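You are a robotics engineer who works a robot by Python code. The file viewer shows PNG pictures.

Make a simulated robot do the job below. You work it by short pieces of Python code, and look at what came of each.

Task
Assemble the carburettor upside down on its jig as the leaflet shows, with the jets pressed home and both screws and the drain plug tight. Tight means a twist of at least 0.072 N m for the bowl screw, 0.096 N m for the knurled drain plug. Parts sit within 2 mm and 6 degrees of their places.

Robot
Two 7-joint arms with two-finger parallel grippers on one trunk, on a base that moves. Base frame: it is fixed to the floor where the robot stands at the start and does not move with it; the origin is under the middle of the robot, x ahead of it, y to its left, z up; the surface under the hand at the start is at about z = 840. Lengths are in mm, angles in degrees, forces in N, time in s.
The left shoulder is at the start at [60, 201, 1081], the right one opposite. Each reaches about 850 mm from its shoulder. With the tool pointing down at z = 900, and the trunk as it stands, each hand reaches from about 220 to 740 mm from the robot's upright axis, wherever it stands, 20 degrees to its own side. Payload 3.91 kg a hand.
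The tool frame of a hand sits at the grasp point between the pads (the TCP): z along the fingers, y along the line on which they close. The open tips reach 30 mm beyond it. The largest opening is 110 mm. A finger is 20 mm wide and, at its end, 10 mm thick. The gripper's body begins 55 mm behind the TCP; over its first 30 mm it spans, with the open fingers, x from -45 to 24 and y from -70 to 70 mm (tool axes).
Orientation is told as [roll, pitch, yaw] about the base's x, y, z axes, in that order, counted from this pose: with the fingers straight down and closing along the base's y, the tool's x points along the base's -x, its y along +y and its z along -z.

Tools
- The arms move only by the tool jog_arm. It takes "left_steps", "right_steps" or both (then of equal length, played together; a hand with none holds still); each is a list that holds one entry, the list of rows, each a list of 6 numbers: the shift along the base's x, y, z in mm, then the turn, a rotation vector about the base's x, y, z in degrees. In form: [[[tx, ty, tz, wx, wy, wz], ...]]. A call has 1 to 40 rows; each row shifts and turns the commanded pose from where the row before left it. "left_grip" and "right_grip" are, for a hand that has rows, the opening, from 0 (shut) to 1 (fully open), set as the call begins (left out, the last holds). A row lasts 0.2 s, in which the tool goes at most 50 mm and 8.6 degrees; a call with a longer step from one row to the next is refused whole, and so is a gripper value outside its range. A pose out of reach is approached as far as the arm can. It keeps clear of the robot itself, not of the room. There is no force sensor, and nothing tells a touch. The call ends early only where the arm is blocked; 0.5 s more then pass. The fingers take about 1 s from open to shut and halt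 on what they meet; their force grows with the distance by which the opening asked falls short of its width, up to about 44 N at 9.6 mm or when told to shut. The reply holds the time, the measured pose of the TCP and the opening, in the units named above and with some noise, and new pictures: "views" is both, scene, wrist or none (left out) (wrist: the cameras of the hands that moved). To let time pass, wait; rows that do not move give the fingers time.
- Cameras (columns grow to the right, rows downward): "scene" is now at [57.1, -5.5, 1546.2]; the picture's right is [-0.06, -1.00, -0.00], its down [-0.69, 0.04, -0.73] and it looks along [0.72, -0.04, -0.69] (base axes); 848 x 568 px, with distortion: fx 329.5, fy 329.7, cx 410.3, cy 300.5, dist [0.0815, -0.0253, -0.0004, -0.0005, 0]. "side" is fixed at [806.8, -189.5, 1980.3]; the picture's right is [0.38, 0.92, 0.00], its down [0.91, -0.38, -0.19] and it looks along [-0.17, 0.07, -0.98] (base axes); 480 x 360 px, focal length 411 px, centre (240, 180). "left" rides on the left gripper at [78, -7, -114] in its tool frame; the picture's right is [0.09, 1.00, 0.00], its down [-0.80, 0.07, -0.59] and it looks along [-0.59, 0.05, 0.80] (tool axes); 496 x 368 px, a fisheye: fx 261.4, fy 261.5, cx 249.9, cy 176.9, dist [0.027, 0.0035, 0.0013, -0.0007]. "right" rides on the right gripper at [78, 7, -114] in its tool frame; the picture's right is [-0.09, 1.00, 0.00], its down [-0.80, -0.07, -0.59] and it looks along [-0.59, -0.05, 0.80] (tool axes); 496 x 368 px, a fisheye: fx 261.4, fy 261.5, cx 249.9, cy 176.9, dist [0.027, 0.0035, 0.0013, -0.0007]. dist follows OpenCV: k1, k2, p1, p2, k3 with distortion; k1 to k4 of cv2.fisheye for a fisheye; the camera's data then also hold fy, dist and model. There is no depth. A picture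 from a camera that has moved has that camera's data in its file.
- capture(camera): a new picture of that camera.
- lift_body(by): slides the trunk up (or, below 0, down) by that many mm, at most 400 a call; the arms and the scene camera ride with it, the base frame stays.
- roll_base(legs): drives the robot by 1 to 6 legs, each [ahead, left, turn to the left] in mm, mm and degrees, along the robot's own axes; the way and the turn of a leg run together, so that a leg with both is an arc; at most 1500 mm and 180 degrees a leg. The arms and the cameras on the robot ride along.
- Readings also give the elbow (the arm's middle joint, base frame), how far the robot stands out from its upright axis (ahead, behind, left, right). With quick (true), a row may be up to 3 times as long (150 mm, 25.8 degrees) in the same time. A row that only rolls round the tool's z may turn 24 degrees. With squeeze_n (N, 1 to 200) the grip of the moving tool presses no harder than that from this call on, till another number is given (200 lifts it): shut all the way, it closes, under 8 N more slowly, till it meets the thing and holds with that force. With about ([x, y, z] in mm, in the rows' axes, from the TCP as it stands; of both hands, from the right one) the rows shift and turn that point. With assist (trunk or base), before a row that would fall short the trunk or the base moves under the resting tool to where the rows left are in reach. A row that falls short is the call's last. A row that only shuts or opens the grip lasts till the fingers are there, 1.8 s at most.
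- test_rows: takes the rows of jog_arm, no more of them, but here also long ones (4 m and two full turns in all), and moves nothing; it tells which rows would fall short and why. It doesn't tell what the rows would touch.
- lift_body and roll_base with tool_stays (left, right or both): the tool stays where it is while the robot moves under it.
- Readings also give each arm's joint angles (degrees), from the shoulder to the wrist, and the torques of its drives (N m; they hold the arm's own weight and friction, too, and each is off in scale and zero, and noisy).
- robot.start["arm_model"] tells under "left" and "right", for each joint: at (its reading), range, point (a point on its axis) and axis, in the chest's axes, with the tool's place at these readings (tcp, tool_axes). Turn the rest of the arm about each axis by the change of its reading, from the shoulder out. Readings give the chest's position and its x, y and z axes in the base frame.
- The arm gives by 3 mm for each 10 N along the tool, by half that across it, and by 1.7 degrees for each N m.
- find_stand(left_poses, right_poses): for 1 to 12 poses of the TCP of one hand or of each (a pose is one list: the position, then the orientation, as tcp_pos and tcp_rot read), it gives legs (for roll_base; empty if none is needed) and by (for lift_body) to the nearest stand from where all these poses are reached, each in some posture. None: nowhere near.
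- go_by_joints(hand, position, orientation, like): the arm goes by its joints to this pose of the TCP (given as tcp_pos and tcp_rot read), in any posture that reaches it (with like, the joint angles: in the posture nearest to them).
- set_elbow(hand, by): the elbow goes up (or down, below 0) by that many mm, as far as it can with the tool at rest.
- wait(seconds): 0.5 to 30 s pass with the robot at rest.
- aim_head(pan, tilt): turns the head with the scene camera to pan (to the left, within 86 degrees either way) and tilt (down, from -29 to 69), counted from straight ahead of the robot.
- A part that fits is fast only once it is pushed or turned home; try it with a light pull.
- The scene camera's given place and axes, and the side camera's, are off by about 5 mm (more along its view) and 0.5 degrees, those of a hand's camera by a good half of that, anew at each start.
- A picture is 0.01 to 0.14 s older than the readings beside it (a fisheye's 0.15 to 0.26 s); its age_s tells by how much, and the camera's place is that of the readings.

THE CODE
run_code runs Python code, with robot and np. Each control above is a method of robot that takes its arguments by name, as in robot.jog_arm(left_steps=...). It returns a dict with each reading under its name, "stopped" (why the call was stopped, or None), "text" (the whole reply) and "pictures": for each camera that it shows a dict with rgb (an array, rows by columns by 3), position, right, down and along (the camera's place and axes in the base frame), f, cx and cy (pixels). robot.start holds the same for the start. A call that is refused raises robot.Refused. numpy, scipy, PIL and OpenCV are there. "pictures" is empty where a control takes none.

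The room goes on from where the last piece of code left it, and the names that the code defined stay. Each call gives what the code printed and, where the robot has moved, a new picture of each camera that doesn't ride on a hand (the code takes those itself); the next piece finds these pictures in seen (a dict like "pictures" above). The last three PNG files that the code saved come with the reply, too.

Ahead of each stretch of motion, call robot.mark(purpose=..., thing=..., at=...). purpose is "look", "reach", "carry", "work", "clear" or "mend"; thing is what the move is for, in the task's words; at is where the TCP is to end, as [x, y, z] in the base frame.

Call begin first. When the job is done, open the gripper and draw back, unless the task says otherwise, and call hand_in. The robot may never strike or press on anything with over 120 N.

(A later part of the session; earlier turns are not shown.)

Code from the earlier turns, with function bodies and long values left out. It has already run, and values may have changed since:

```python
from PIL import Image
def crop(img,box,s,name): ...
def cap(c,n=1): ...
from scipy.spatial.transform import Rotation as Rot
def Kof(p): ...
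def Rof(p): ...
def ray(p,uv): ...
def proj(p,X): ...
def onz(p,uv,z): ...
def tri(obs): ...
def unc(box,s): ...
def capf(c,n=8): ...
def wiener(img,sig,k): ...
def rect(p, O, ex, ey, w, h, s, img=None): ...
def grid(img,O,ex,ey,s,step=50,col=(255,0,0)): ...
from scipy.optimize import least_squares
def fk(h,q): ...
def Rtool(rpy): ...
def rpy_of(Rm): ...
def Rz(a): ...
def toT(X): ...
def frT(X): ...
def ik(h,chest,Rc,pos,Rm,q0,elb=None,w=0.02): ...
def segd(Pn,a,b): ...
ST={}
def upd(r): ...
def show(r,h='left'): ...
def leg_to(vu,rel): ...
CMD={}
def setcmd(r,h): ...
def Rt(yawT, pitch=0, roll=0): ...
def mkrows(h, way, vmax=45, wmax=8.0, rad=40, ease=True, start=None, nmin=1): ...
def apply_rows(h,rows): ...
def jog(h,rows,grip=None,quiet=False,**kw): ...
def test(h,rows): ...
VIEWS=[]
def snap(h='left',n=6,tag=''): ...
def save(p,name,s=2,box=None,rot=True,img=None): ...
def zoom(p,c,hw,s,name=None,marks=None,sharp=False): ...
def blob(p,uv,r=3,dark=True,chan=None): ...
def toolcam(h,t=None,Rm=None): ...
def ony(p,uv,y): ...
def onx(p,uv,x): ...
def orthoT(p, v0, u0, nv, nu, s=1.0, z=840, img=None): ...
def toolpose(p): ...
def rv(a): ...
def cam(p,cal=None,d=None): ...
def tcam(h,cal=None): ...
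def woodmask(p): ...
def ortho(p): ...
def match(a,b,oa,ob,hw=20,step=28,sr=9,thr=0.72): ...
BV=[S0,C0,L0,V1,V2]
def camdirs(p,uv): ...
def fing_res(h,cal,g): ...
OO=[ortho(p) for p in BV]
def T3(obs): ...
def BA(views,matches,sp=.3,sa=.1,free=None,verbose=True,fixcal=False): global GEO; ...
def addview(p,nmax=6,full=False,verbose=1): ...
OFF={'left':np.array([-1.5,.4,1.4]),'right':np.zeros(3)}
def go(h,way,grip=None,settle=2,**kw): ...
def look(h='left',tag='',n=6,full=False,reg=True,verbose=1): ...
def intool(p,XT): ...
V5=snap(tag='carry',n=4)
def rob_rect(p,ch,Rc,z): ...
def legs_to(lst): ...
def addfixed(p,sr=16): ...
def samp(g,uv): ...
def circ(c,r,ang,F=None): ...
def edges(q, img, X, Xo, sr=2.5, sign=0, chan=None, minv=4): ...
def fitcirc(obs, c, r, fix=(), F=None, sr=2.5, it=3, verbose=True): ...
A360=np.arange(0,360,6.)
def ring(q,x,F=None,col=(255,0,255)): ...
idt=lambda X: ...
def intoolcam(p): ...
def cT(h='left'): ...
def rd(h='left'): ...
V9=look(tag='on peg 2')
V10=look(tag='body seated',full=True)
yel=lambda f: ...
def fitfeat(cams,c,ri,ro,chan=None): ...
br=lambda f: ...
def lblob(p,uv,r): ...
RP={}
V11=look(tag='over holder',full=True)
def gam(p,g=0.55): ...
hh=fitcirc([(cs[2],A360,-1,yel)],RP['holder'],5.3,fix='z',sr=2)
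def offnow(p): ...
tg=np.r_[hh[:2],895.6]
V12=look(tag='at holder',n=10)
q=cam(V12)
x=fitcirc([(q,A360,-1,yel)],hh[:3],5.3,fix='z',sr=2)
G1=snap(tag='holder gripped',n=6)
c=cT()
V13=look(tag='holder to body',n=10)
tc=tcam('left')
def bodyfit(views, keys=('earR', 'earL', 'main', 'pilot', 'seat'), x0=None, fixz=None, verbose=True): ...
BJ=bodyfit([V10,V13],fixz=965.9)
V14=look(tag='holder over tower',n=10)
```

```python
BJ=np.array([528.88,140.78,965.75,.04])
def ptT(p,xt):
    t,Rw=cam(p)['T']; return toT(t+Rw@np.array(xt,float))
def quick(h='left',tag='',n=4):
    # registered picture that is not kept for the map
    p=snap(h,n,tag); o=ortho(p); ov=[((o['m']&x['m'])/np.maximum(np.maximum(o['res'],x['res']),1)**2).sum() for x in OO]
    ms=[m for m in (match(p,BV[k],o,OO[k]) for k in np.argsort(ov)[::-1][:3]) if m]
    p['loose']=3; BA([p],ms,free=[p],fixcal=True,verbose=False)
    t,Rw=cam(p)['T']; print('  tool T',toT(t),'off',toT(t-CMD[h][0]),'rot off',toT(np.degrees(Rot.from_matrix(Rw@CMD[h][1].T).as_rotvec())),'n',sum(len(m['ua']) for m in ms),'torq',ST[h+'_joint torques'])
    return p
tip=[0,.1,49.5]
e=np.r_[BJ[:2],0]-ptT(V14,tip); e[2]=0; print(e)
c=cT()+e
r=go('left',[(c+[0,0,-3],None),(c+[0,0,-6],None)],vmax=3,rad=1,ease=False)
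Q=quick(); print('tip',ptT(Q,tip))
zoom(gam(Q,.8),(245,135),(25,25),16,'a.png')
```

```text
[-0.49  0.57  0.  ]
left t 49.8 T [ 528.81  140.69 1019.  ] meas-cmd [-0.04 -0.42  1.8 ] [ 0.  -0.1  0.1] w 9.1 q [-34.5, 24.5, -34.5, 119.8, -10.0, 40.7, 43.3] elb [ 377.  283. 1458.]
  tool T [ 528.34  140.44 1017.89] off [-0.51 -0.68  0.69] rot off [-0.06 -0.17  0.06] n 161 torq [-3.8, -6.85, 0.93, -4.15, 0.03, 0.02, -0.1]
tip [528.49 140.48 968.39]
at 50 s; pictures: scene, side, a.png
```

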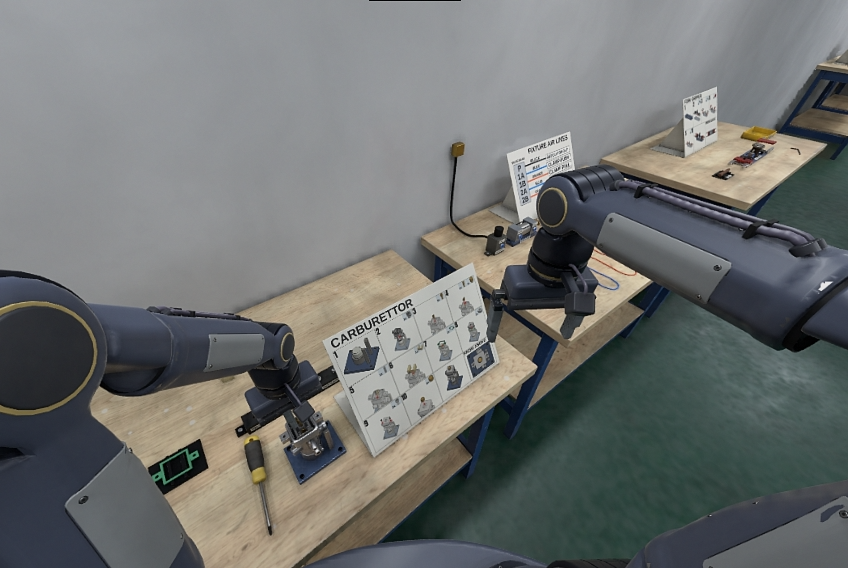

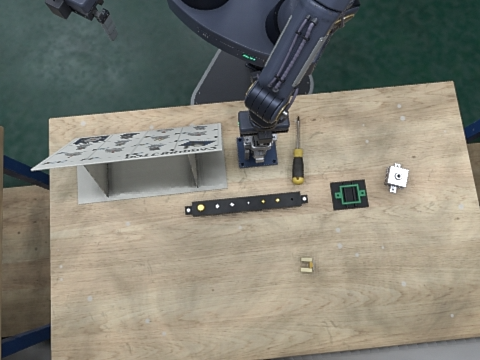

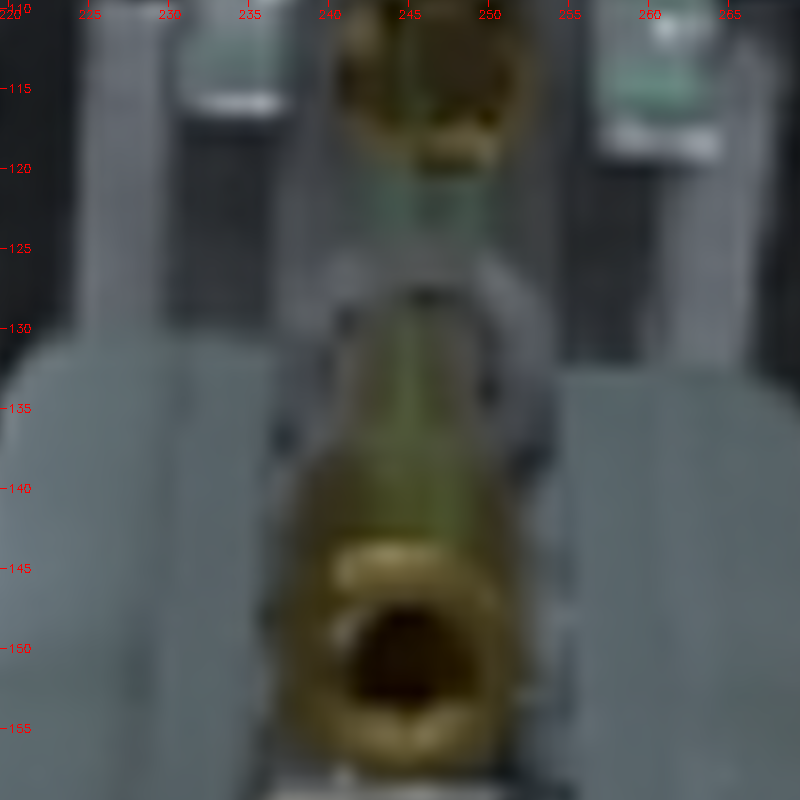

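```python
c=cT()+[.25,.25,0]
r=go('left',[(c+[0,0,-1],None),(c+[0,0,-8],None)],vmax=3,rad=.5,ease=False,settle=1,quiet=True)
Q=quick()
if toT(cam(Q)['T'][0])[2]-cT()[2]<2.6:
    r=go('left',[([c[0],c[1],998],None)],vmax=3,ease=False,settle=1,quiet=True); Q=quick()
zoom(gam(Q,.8),(245,140),(25,25),16,'a.png')
```

```text
tool T [ 528.72  140.73 1013.16] off [-0.38 -0.64  3.96] rot off [-0.09 -0.21  0.06] n 159 torq [-3.43, -5.7, 1.22, -3.51, 0.06, -0.15, -0.06]
at 51 s; pictures: scene, side, a.png
```

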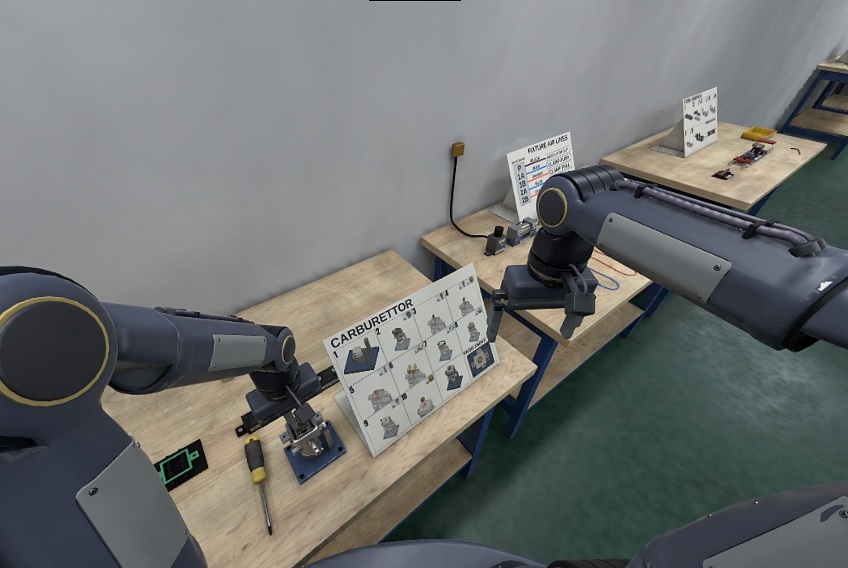

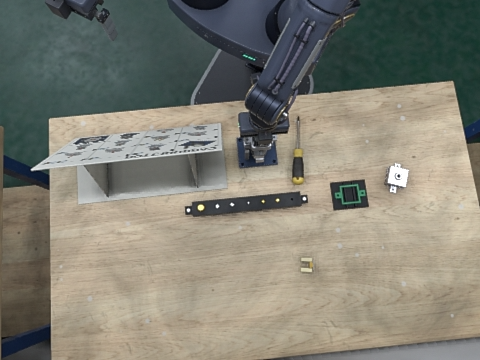

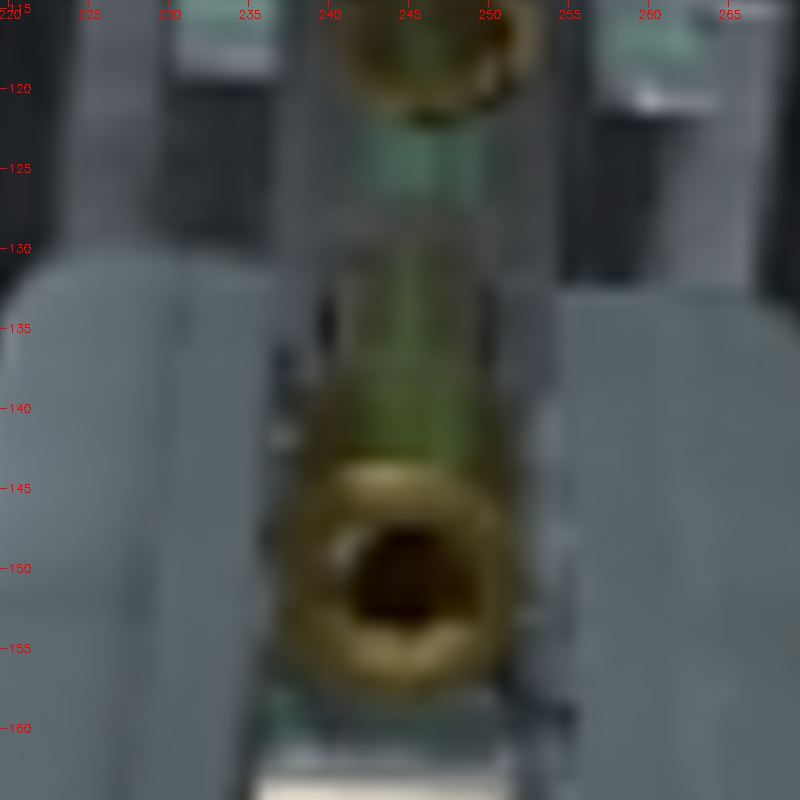

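```python
robot.mark(purpose='work',thing='jet holder',at=frT([528.8,140.7,999]).tolist())
r=go('left',[(cT()+[0,0,-8],None)],vmax=3,ease=False,settle=1,quiet=True); Q=quick()
if toT(cam(Q)['T'][0])[2]-cT()[2]<7:
    r=go('left',[(cT()+[0,0,-8],None)],vmax=3,ease=False,settle=1,quiet=True); Q=quick()
zoom(gam(Q,.8),(245,140),(25,25),16,'a.png')
```

```text
tool T [ 528.75  140.81 1006.51] off [-0.35 -0.56  5.31] rot off [-0.09 -0.21  0.05] n 155 torq [-2.61, -4.16, 1.2, -2.86, 0.21, -0.21, -0.14]
  tool T [ 528.76  140.81 1001.36] off [-0.34 -0.56  8.16] rot off [-0.09 -0.2   0.07] n 146 torq [-2.34, -2.07, 0.67, -0.34, 0.15, -0.46, -0.05]
at 53 s; pictures: scene, side, a.png
```

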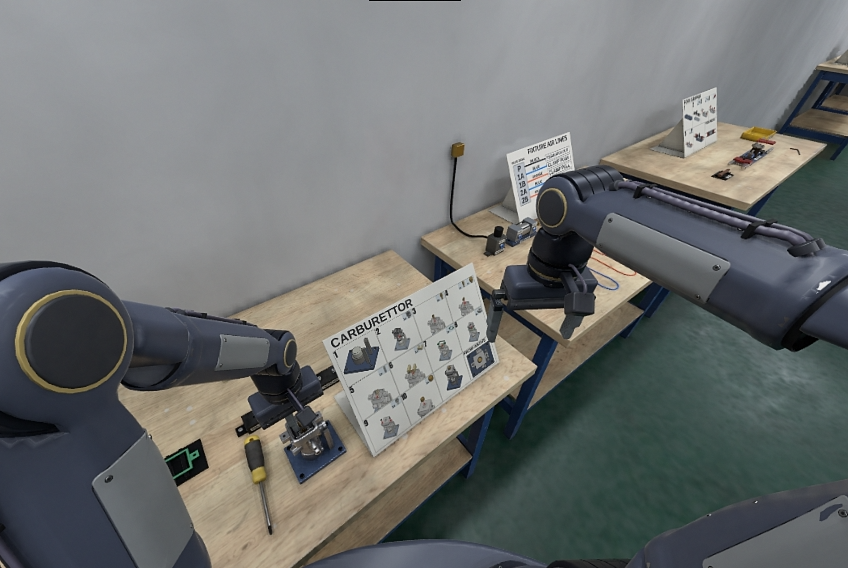

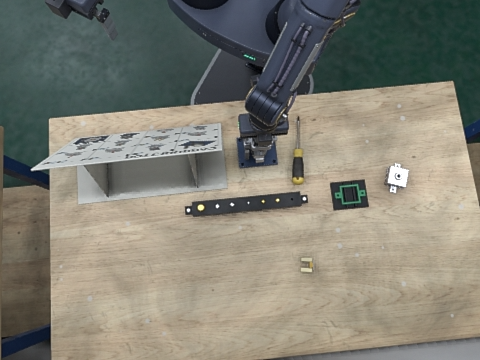

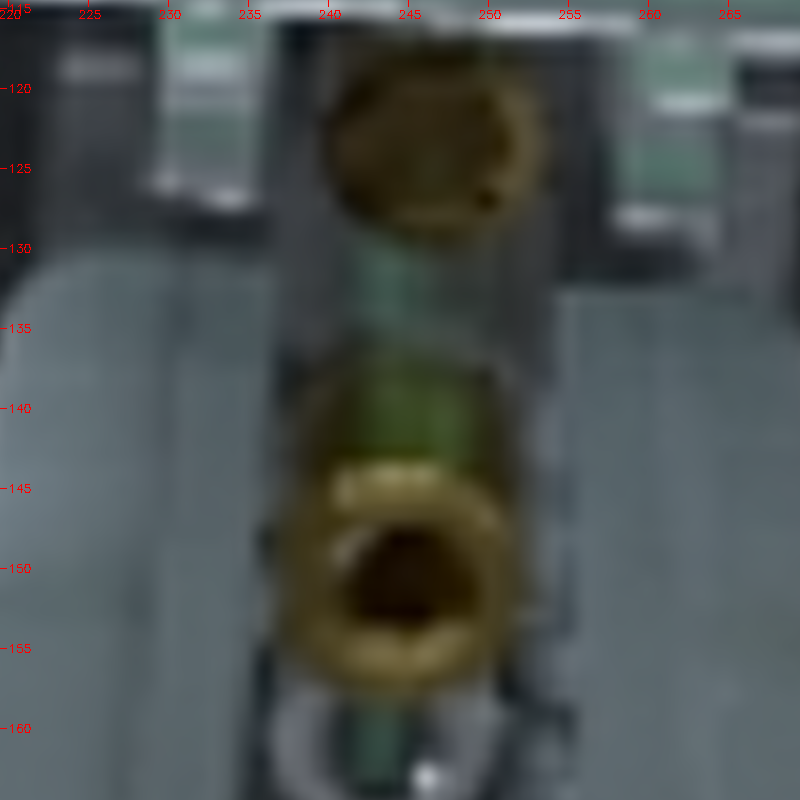

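```python
r=go('left',[(cT()+[0,0,-4],None)],vmax=2,ease=False,settle=2,quiet=True); Q=quick(n=8)
tq=intoolcam(Q); x=fitcirc([(tq,np.r_[np.arange(-60,60,6),np.arange(130,230,6)],-1,yel)],[0,0,22.7],5.35,fix='zr',F=idt,sr=2)
x=fitcirc([(intoolcam(G1),np.r_[np.arange(-60,60,6),np.arange(130,230,6)],-1,yel)],[0,0,22.7],5.35,fix='zr',F=idt,sr=2)
zoom(gam(Q,.8),(245,140),(25,25),16,'a.png')
```

```text
tool T [ 528.75  140.78 1001.  ] off [-0.35 -0.59 11.8 ] rot off [-0.09 -0.33  0.06] n 146 torq [-0.56, -0.23, 0.16, 0.61, 0.05, -0.66, -0.09]
circle [ 0.17 -0.03 22.7   5.35] n [37] medres 0.13
circle [ 0.31  0.07 22.7   5.35] n [34] medres 0.14
at 53 s; pictures: scene, side, a.png
```

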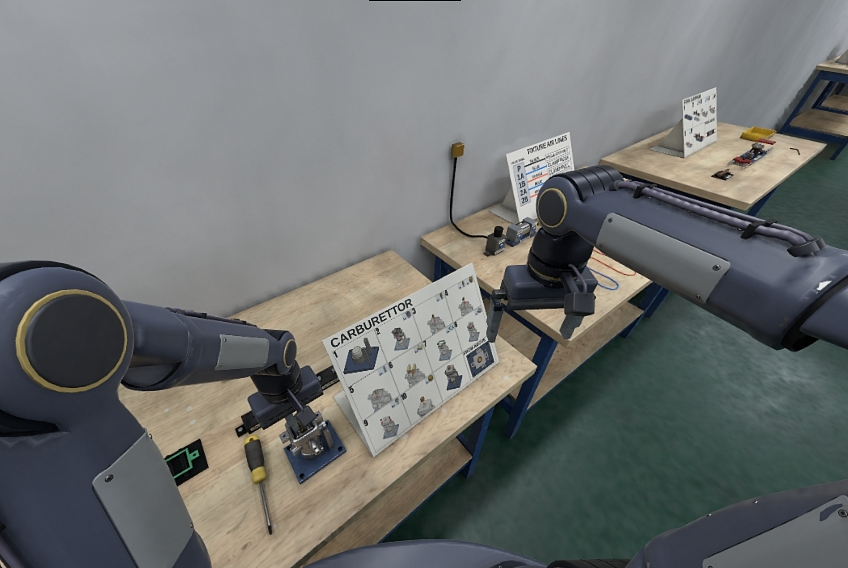

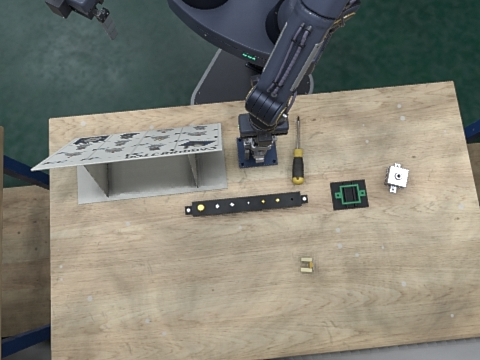

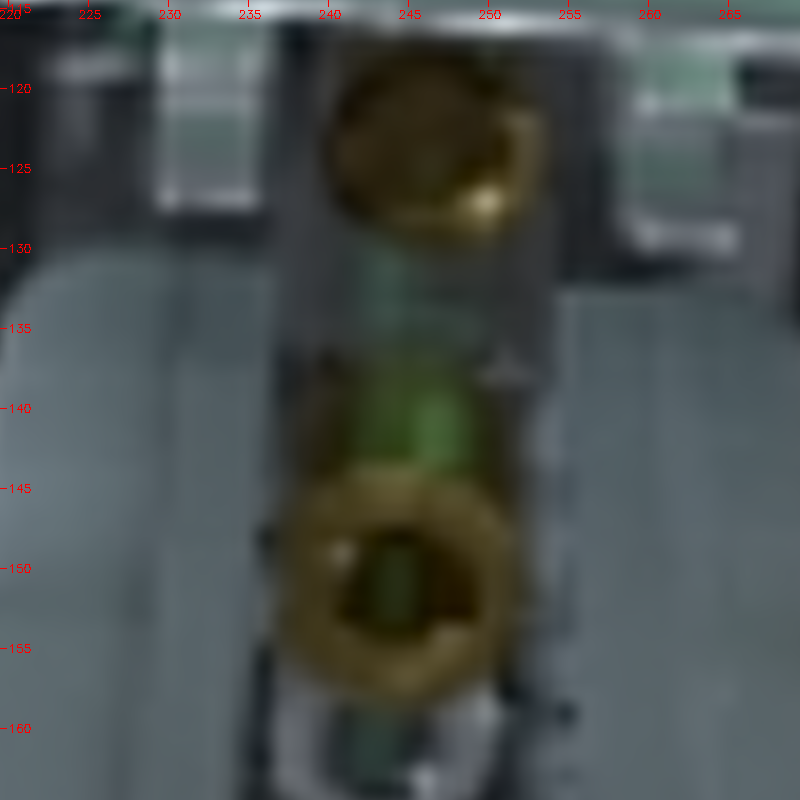

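```python
def release(zrelax,opening,h='left'):
    c=cT(h); go(h,[([c[0],c[1],zrelax],None)],vmax=6,ease=False,settle=0,quiet=True)
    jog(h,np.zeros((1,6)),grip=opening,quiet=True)
robot.mark(purpose='clear',thing='jet holder',at=frT([545,140,1030]).tolist())
release(999.5,18)
c=cT()
r=go('left',[([c[0],c[1],1022],None),([555,140,1032],None)],vmax=25,rad=12)
V15=look(tag='holder in',n=8); q=cam(V15)
bodyfit([V15],('earR','earL','seat','pilot'))
HT=fitcirc([(q,A360,-1,yel)],[BJ[0],BJ[1],978.4],5.33,fix='xr',sr=2)
zoom(gam(V15,.8),(248,90),(30,30),14,'a.png',[ring(q,HT)])
j=RP['pilot']; tg=np.array([j[0]+3,j[1],896.]); OFF['left']=np.array([.1,-.8,.9])
robot.mark(purpose='reach',thing='pilot jet',at=frT(tg).tolist())
r=go('left',[([tg[0]-12,tg[1],1010],None),(tg+[0,0,22]-OFF['left'],None)],rad=50)
V16=look(tag='over pilot',n=10); q=cam(V16)
pj=fitcirc([(q,A360,-1,yel),(cam(V11),A360,-1,yel),(cam(V10),A360,-1,yel),(cam(V5),A360,-1,yel)],j,3.7,sr=2)
pj=fitcirc([(q,A360,-1,yel)],np.r_[j[:2],875.2],3.7,fix='z',sr=2)
zoom(gam(V16,.7),(245,125),(75,25),9,'b.png',[ring(q,pj)])
```

```text
left t 55.9 T [ 554.53  139.71 1035.1 ] meas-cmd [-0.47 -0.29  3.1 ] [-0.   0.   0.1] w 18.3 q [-32.0, 24.3, -34.1, 114.4, -9.5, 45.5, 40.3] elb [ 383.  283. 1458.]
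matches [64, 57, 56, 53, 53, 43, 63]
  view holder in dT [ 0.58 -1.15 -1.53] [-0.   -0.02 -0.01] sd [0.08 0.07 0.08 0.01 0.02 0.01]
median res 0.41
tool T [ 554.68  139.31 1033.5 ] (read [ 554.1   140.46 1035.02] ) off [-0.32 -0.69  1.5 ] rot off [-0.02 -0.04  0.09]
body [528.76 140.96 966.39  -0.02] dr [ 0.15  0.2   0.05 -0.14] medres 0.12
circle [528.88 140.77 977.27   5.33] n [60] medres 0.35
left t 57.8 T [680.85 136.2  917.  ] meas-cmd [-0.75 -0.31 -0.1 ] [ 0.  -0.1  0.1] w 18.3 q [-7.9, 48.7, -26.5, 91.6, -0.4, 39.2, 23.9] elb [ 500.  218. 1366.]
matches [29, 19, 24, 24, 9, 19, 50]
  view over pilot dT [ 1.42 -1.34  1.03] [ 0.07 -0.05 -0.03] sd [0.04 0.06 0.05 0.01 0.02 0.01]
median res 0.52
tool T [681.17 136.42 918.06] (read [679.75 137.76 917.03] ) off [-0.43 -0.09  0.96] rot off [ 0.05 -0.07  0.06]
circle [678.91 135.77 875.23   3.46] n [60, 60, 60, 60] medres 0.13
circle [678.88 135.86 875.2    3.44] n [60] medres 0.16
at 58 s; pictures: scene, side, a.png, b.png
```

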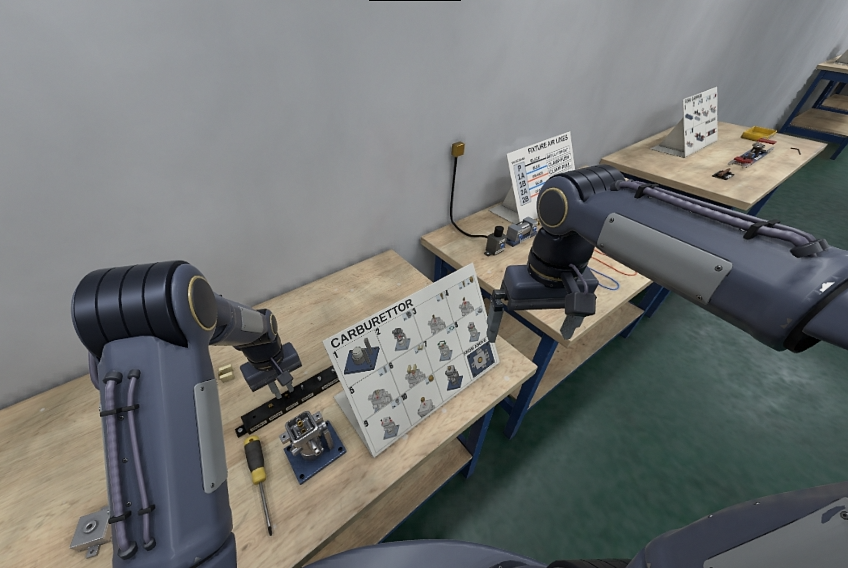

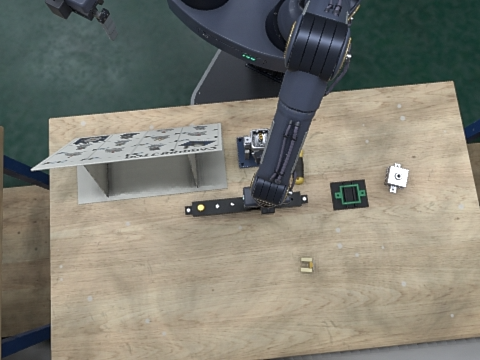

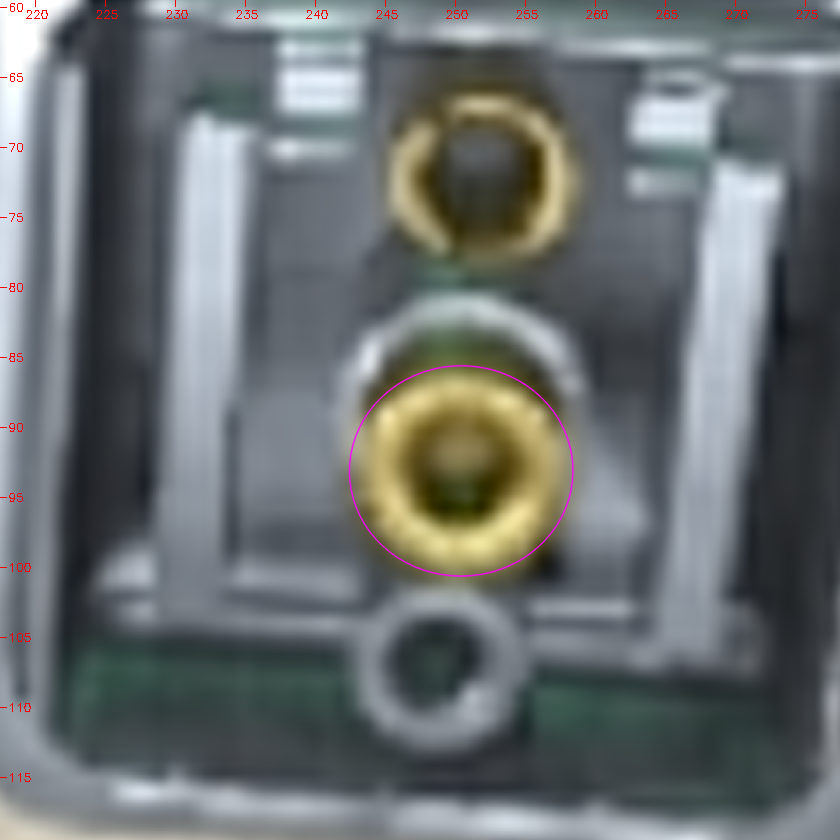

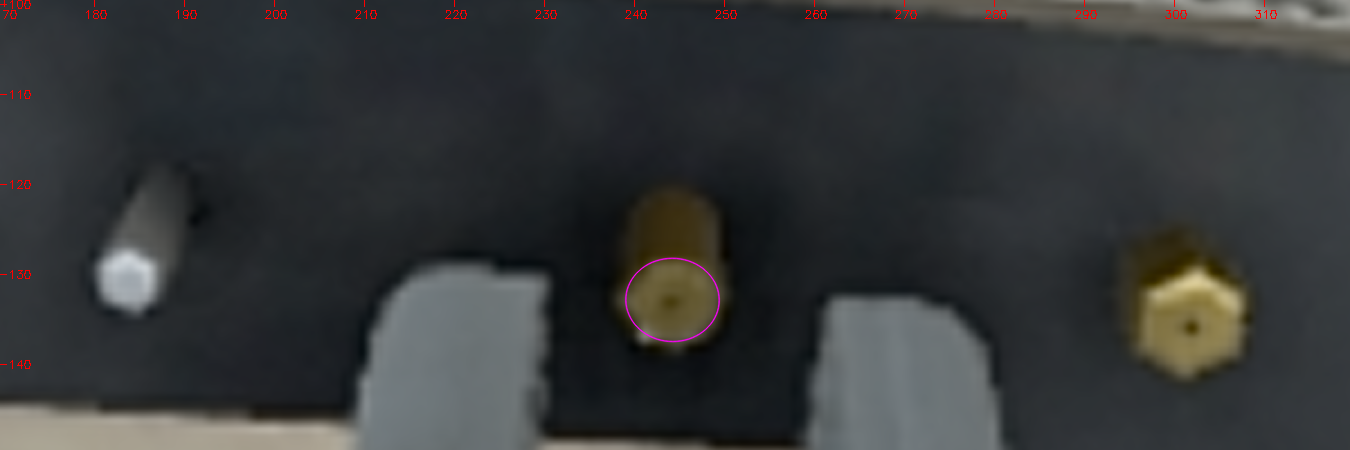

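```python
BA.__defaults__=(.9,.08,None,True,False)
offnow(V16)
tg=np.array([pj[0]+3.2,pj[1],895.8])
r=go('left',[(tg+[0,0,15]-OFF['left'],None),(tg-OFF['left'],None)],vmax=12,rad=5,quiet=True)
Q=quick(n=8); x=fitcirc([(cam(Q),A360,-1,yel)],pj[:3],3.45,fix='z',sr=2); it_=intool(Q,x[:3]); print('in tool',it_)
assert abs(it_[1])<.7
r=jog('left',np.zeros((1,6)),grip=0)
G2=snap(tag='pilot gripped',n=6)
robot.mark(purpose='carry',thing='pilot jet',at=frT([545.5,140.8,1002]).tolist())
c=cT(); PH=BJ[:3]+[13.5,0,2.2]
r=go('left',[(c+[0,0,26],None)],vmax=10,settle=0,quiet=True)
r=go('left',[(c+[0,0,85],None),([600,138,1048],None),([PH[0]+it_[0]+.3,PH[1]+.5,1040],None)],vmax=40,rad=50)
V17=look(tag='pilot to body',n=10)
Image.fromarray(np.hstack([zoom(gam(G2,.7),(245,130),(22,30),14),zoom(gam(V17,.7),(245,130),(22,30),14)])).save('a.png')
```

```text
tool T [682.65 135.55 896.73] off [ 0.14 -0.4   1.89] rot off [ 0.05 -0.06  0.06] n 67 torq [-6.44, -14.67, 0.26, -3.58, 0.04, -0.04, -0.09]
circle [678.93 135.64 875.2    3.6 ] n [60] medres 0.23
in tool [ 3.74  0.08 21.53]
left t 59.5 T [682.92 135.58 897.2 ] meas-cmd [ 0.42 -0.37  2.36] [0.1 0.  0.1] w 5.6 q [-6.5, 51.5, -25.7, 90.8, 0.1, 37.0, 23.7] elb [ 511.  213. 1350.]
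left t 62.8 T [ 546.72  141.29 1041.5 ] meas-cmd [0.31 0.01 1.5 ] [0.1 0.  0.1] w 5.6 q [-33.1, 22.4, -33.7, 115.5, -10.9, 46.5, 42.3] elb [ 376.  294. 1464.]
matches [64, 64, 56, 57, 53, 43, 66]
  view pilot to body dT [ 0.86  0.02 -0.79] [ 0.08 -0.1  -0.04] sd [0.08 0.07 0.1  0.02 0.02 0.01]
median res 0.38
tool T [ 546.5   140.64 1040.58] (read [ 545.64  140.62 1041.37] ) off [ 0.08 -0.64  0.58] rot off [ 0.05 -0.15  0.05]
at 63 s; pictures: scene, side, a.png
```

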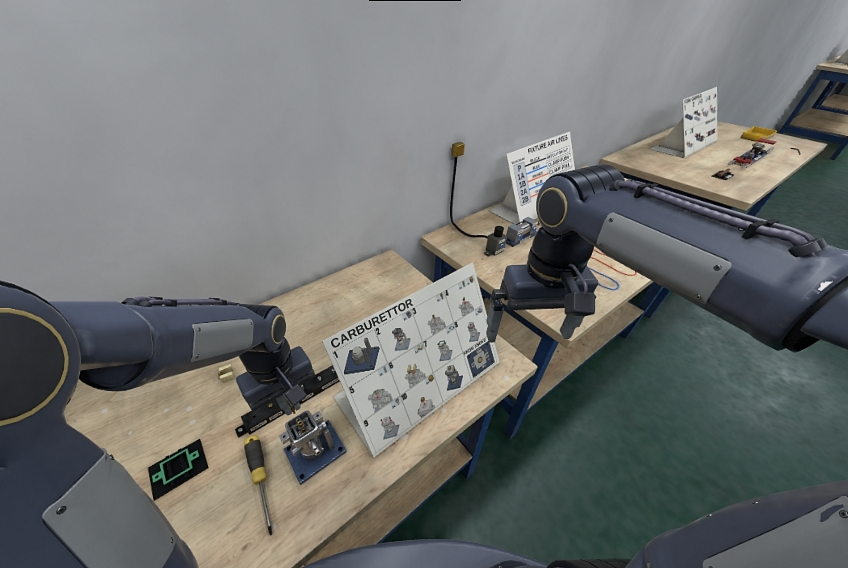

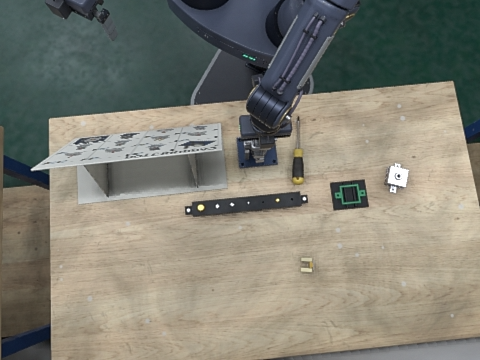

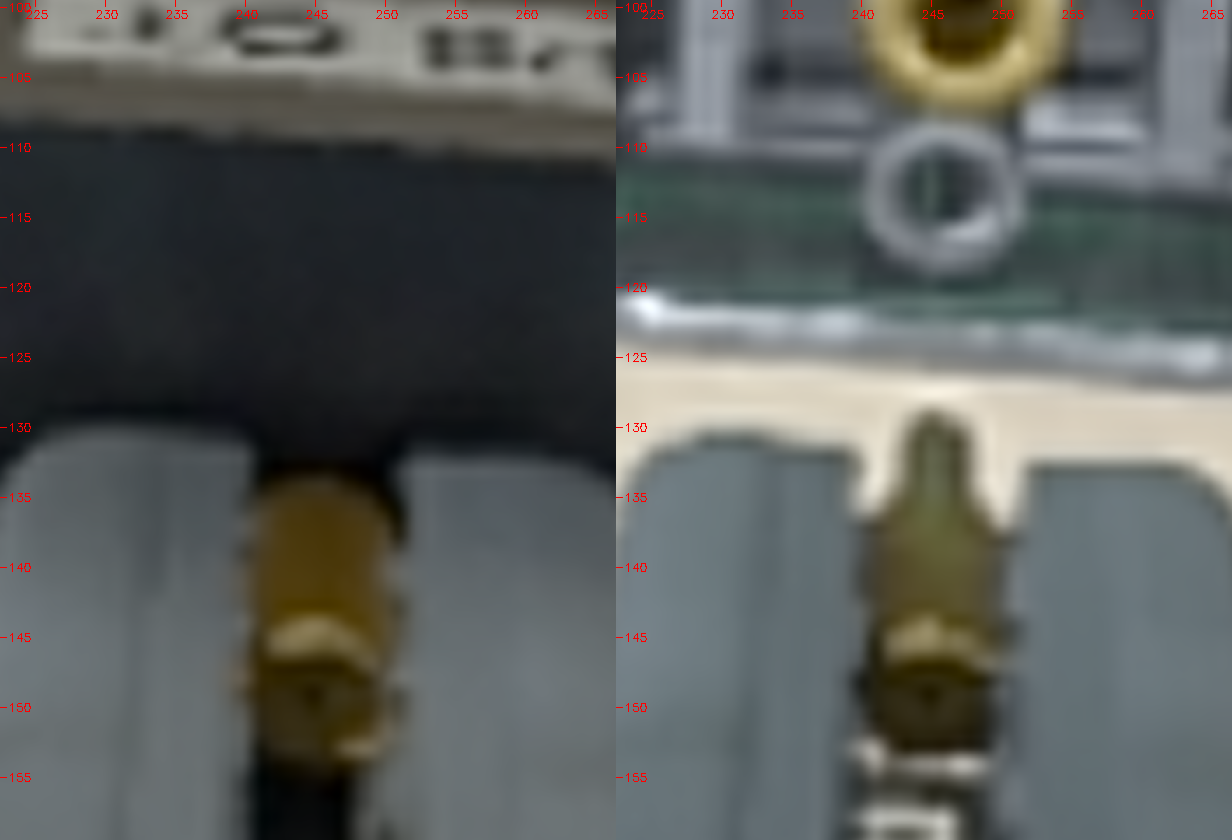

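```python
tc=tcam('left')
top=onz(tc,(244.7,149.1),21.5); tp=onx(tc,(245.3,128.4),top[0]+1.5); print(top,tp,onx(tc,(245.3,133),top[0]+3.3),onx(tc,(242.9,132.5),top[0]),onx(tc,(247.9,133),top[0]))
b17=bodyfit([V17],('earR','earL','seat','pilot'),fixz=965.8)
q=cam(V17); ph=fitcirc([(q,A360,-1)],PH,4.55,fix='z',sr=1.5)
tip=np.array([top[0],(top[1]+tp[1])/2,tp[2]]); print(tip)
def approach(p,tip,target,h='left',vmax=10,via=8):
    # move so that the tool point tip comes to target (bench frame), from the picture p
    e=np.array(target,float)-ptT(p,tip); c=cT(h)+e
    way=[(c+[0,0,min(via,max(-e[2]*.5,0))],None),(c,None)] if e[2]<-1 else [(c,None)]
    return go(h,way,vmax=vmax,rad=3,quiet=True)
PH=np.array([(ph[0]+b17[0]+13.5)/2,(ph[1]+b17[1])/2,967.95]); print(PH)
approach(V17,tip,PH+[0,0,2.5])
Q=quick(n=8); print('tip',ptT(Q,tip),'err',ptT(Q,tip)-PH)
zoom(gam(Q,.8),(245,132),(25,25),16,'a.png',[ring(cam(Q),np.r_[PH,2.4])])
```

```text
[ 2.3  -0.03 21.5 ] [ 3.8  -0.03 46.8 ] [ 5.6  -0.08 36.27] [ 2.3  -1.48 43.34] [ 2.3   1.86 43.16]
body [528.95 140.9  965.8    0.03] dr [ 0.07  0.02  0.14 -0.18] medres 0.11
circle [542.54 140.8  967.95   4.34] n [59] medres 0.11
[ 2.3  -0.03 46.8 ]
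[542.5  140.85 967.95]
  tool T [ 544.28  141.12 1017.47] off [-0.32 -0.36  0.79] rot off [ 0.09 -0.01  0.03] n 171 torq [-4.01, -7.52, 0.97, -4.03, 0.0, 0.02, -0.06]
tip [541.99 141.17 970.67] err [-0.51  0.32  2.72]
at 64 s; pictures: scene, side, a.png
```

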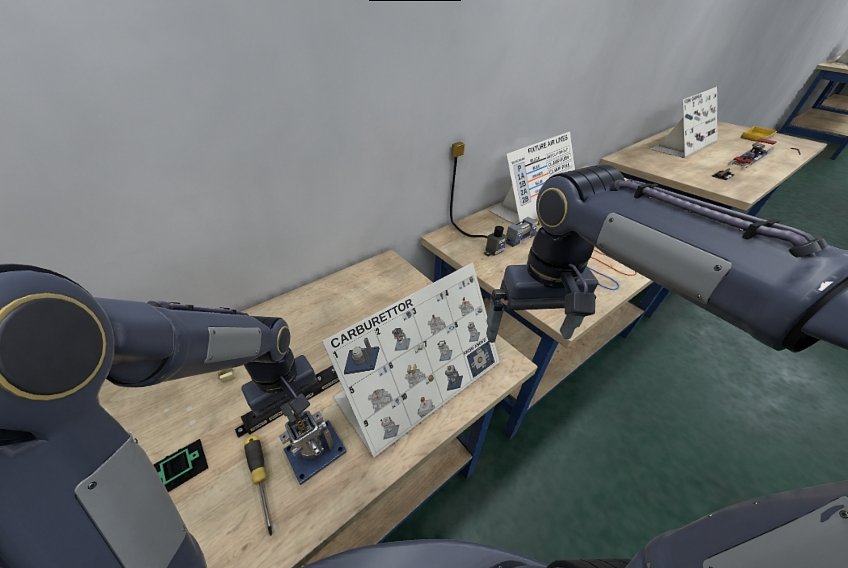

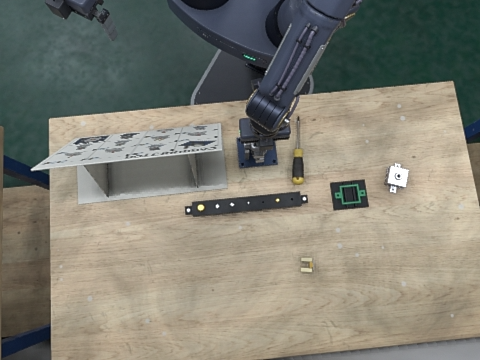

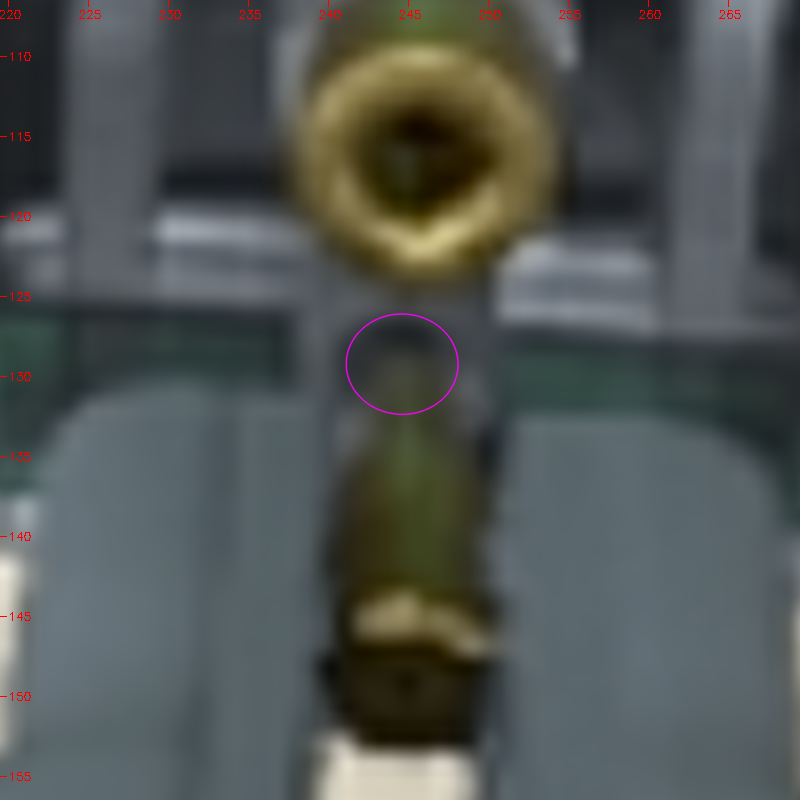

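```python
def reg(p):
    o=ortho(p); ov=[((o['m']&x['m'])/np.maximum(np.maximum(o['res'],x['res']),1)**2).sum() for x in OO]
    ms=[m for m in (match(p,BV[k],o,OO[k]) for k in np.argsort(ov)[::-1][:4]) if m]
    p['loose']=2; BA([p],ms,free=[p],fixcal=True,verbose=False)
    t,Rw=cam(p)['T']; print('  tool T',toT(t),'off',toT(t-p['cmd'][0]),'rot off',toT(np.degrees(Rot.from_matrix(Rw@p['cmd'][1].T).as_rotvec())),'n',sum(len(m['ua']) for m in ms))
Qp=VIEWS[[i for i,p in enumerate(VIEWS) if p is G2][0]-1]
reg(Qp); reg(G2); reg(G1)
print(intool(Qp,[678.9,135.75,875.2]),intool(G2,[678.9,135.75,875.2]),proj(cam(G2),frT([678.9,135.75,875.2])),proj(cam(G2),frT([675.4,135.75,861.7])))
Image.fromarray(np.hstack([zoom(gam(p,.6),(245,140),(14,20),22,None,[ring(cam(p),[678.9,135.75,875.2,3.5]),ring(cam(p),[678.9,135.75,861.7,3.5])]) for p in(Qp,G2)])).save('a.png')
```

```text
tool T [682.64 135.53 896.73] off [ 0.13 -0.43  1.88] rot off [ 0.05 -0.06  0.06] n 86
  tool T [682.01 135.18 895.98] off [-0.49 -0.77  1.14] rot off [ 0.04 -0.06  0.08] n 80
  tool T [678.9  215.86 895.71] off [ 0.29 -0.56  1.16] rot off [-0.24  0.02  0.06] n 119
[ 3.76  0.21 21.52] [ 3.13  0.56 20.78] [[245.79 148.57]] [[246.4  133.01]]
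at 64 s; pictures: a.png
```

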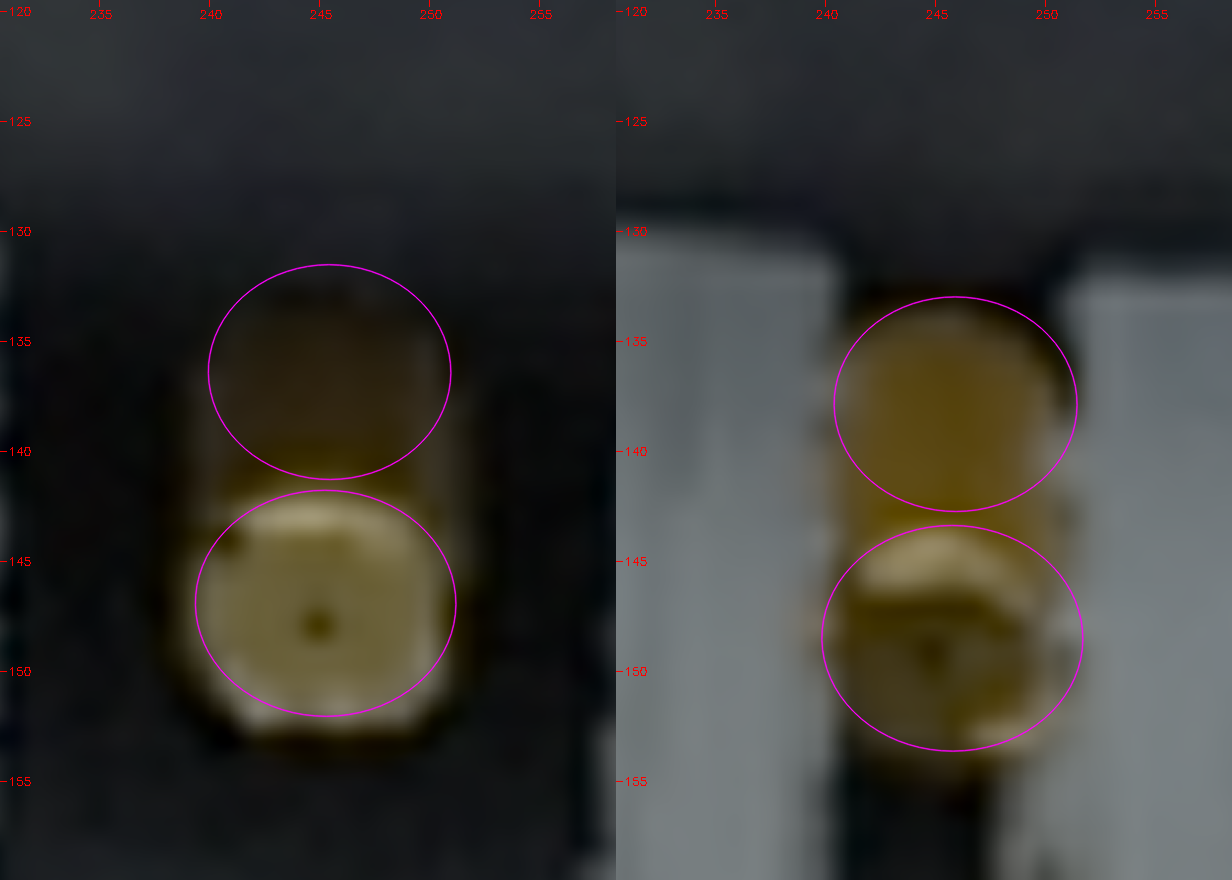

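```python
tp=onx(tc,(245.3,128.4),3.1+1.4); tip=np.array([3.1,.1,tp[2]]); print(tip,ptT(Q,tip)-PH)
e=PH-ptT(Q,tip); c=cT()+[e[0],e[1],0]
r=go('left',[(c+[0,0,-1.5],None),(c+[0,0,e[2]+.3],None)],vmax=2,rad=.5,ease=False,quiet=True)
Q=quick(); e=PH-ptT(Q,tip); print('err',-e)
assert np.hypot(*e[:2])<.7
c=cT()+[e[0]*.7,e[1]*.7,0]
r=go('left',[(c+[0,0,-1],None),(c+[0,0,-7],None)],vmax=2.5,rad=.5,ease=False,settle=1,quiet=True)
Q=quick(); print('tip',ptT(Q,tip)-PH)
zoom(gam(Q,.7),(245,135),(25,25),16,'a.png',[ring(cam(Q),np.r_[PH,2.4])])
```

```text
[ 3.1   0.1  45.34] [-1.31  0.44  4.18]
  tool T [ 545.73  141.08 1013.44] off [-0.18  0.03  0.64] rot off [ 0.04 -0.05  0.06] n 160 torq [-4.36, -7.32, 0.96, -4.15, 0.0, 0.02, -0.07]
err [0.17 0.35 0.15]
  tool T [ 545.31  140.3  1008.54] off [-0.48 -0.5   2.74] rot off [ 0.1  -0.06  0.03] n 155 torq [-3.94, -7.27, 1.3, -3.88, 0.12, -0.1, -0.13]
tip [-0.24 -0.38 -4.75]
at 66 s; pictures: scene, side, a.png
```

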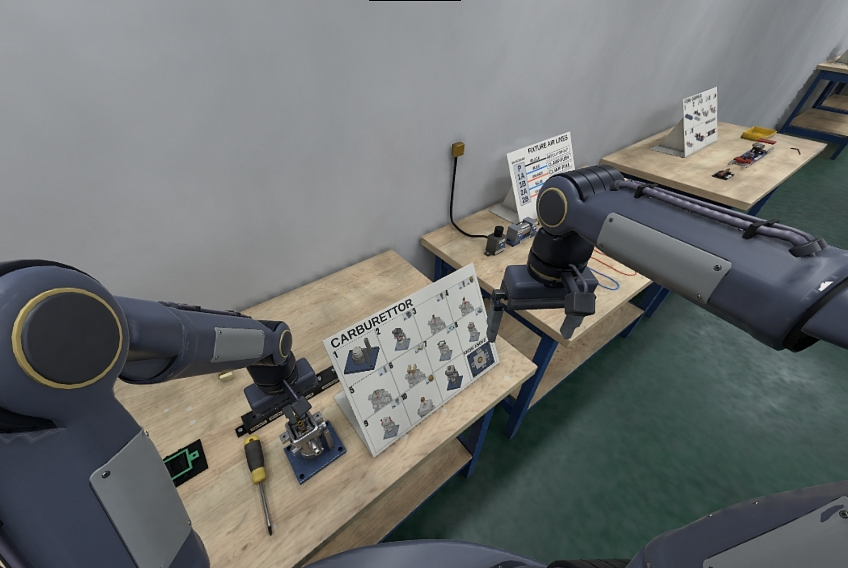

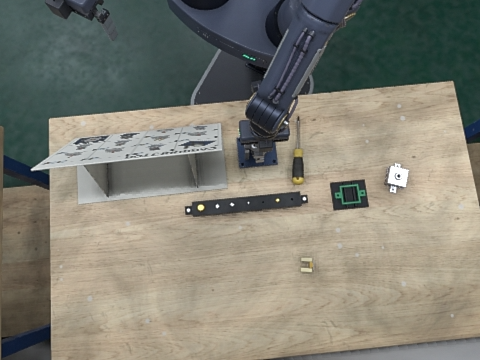

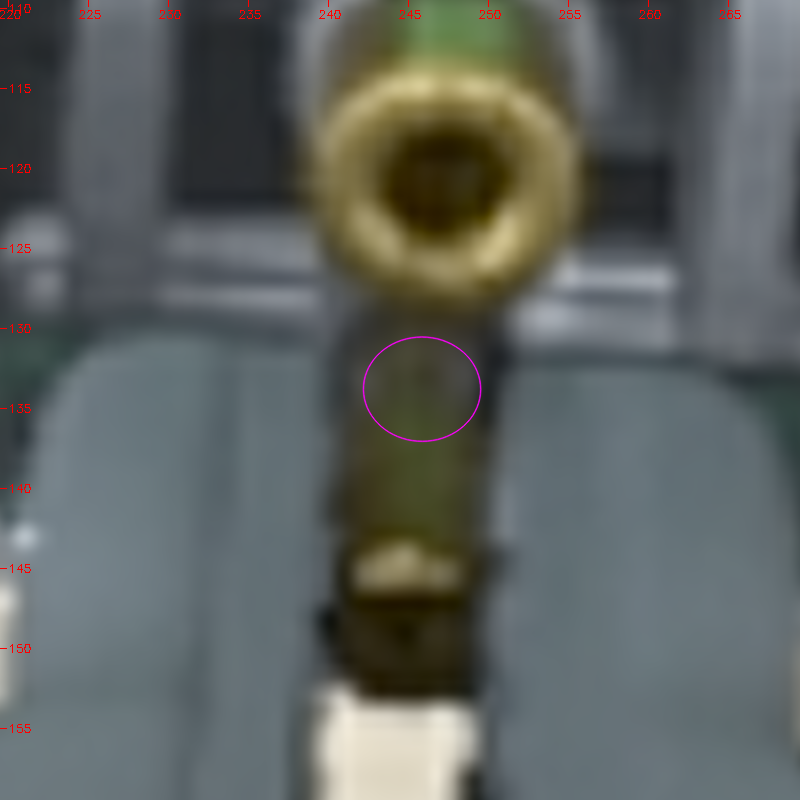

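```python
robot.mark(purpose='work',thing='pilot jet',at=frT([545.4,140.5,1002]).tolist())
c=cT()
r=go('left',[([c[0],c[1],995.5],None)],vmax=3,ease=False,settle=1,quiet=True); Q=quick()
r=go('left',[([c[0],c[1],991],None)],vmax=2.5,ease=False,settle=1,quiet=True); Q=quick(n=8)
zoom(gam(Q,.7),(245,135),(25,25),16,'a.png',[ring(cam(Q),np.r_[PH,4.5])])
```

```text
tool T [ 545.94  140.02 1003.22] off [ 0.15 -0.78  7.72] rot off [ 0.07 -0.27  0.05] n 155 torq [-2.85, -3.01, 1.28, -0.88, 0.37, -0.32, -0.07]
  tool T [ 546.27  139.89 1003.2 ] off [ 0.48 -0.9  12.2 ] rot off [ 0.02 -0.5   0.04] n 152 torq [-1.55, 0.5, 1.05, 1.89, 0.52, -0.33, -0.03]
at 68 s; pictures: scene, side, a.png
```

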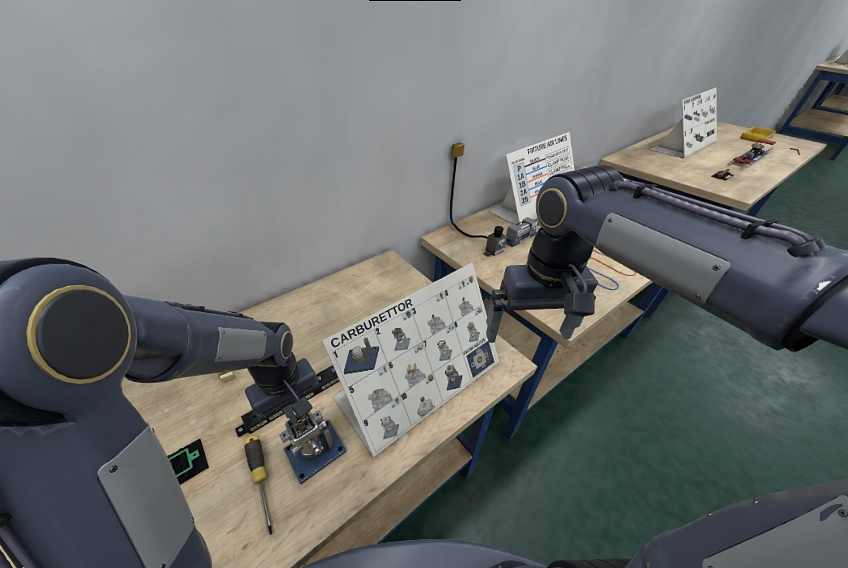

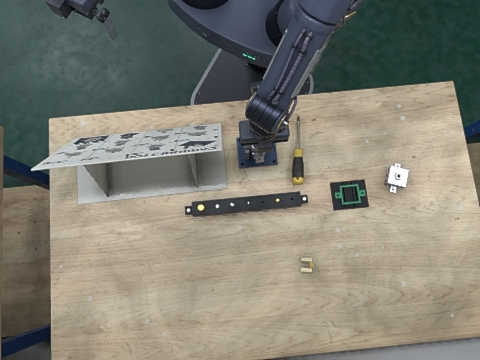

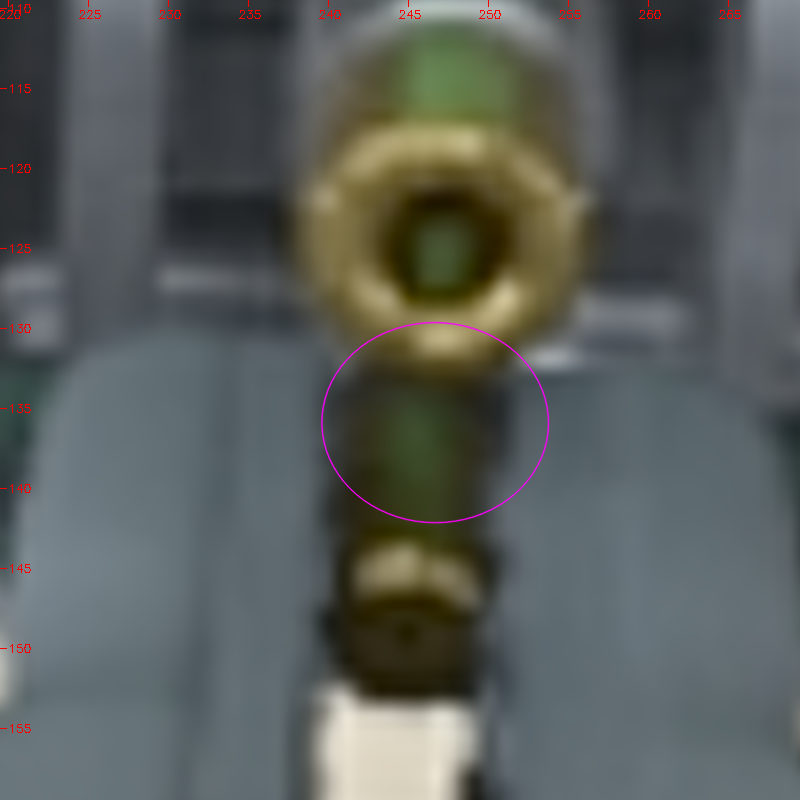

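```python
bodyfit([Q],('earR','earL','seat'),fixz=965.8)
c=cT()
r=go('left',[([c[0],c[1],1002],None)],vmax=6,ease=False,settle=2,quiet=True); Qa=quick()
r=go('left',[([c[0],c[1],1004.5],None)],vmax=2.5,ease=False,settle=2,quiet=True); Qb=quick(n=8)
for p in(Qa,Qb): bodyfit([p],('earR','earL','seat'))
Image.fromarray(np.hstack([zoom(gam(p,.6),(245,135),(18,22),18,None,[ring(cam(p),np.r_[PH,4.5])]) for p in(Qa,Qb)])).save('a.png')
```

```text
body [530.09 140.44 965.8    0.  ] dr [-0.    0.08  0.04] medres 0.11
  tool T [ 545.54  140.32 1003.36] off [-0.24 -0.48  1.36] rot off [ 0.03 -0.09  0.05] n 156 torq [-3.23, -5.87, 1.15, -3.23, 0.15, -0.04, -0.06]
  tool T [ 545.39  140.38 1003.7 ] off [-0.39 -0.41 -0.8 ] rot off [ 0.06 -0.06  0.04] n 152 torq [-4.03, -7.66, 1.1, -4.07, 0.09, -0.02, -0.1]
body [529.09 140.79 965.84   0.09] dr [0.01 0.11 0.05] medres 0.11
body [529.03 140.81 965.82   0.1 ] dr [0.02 0.07 0.05] medres 0.13
at 70 s; pictures: scene, side, a.png
```

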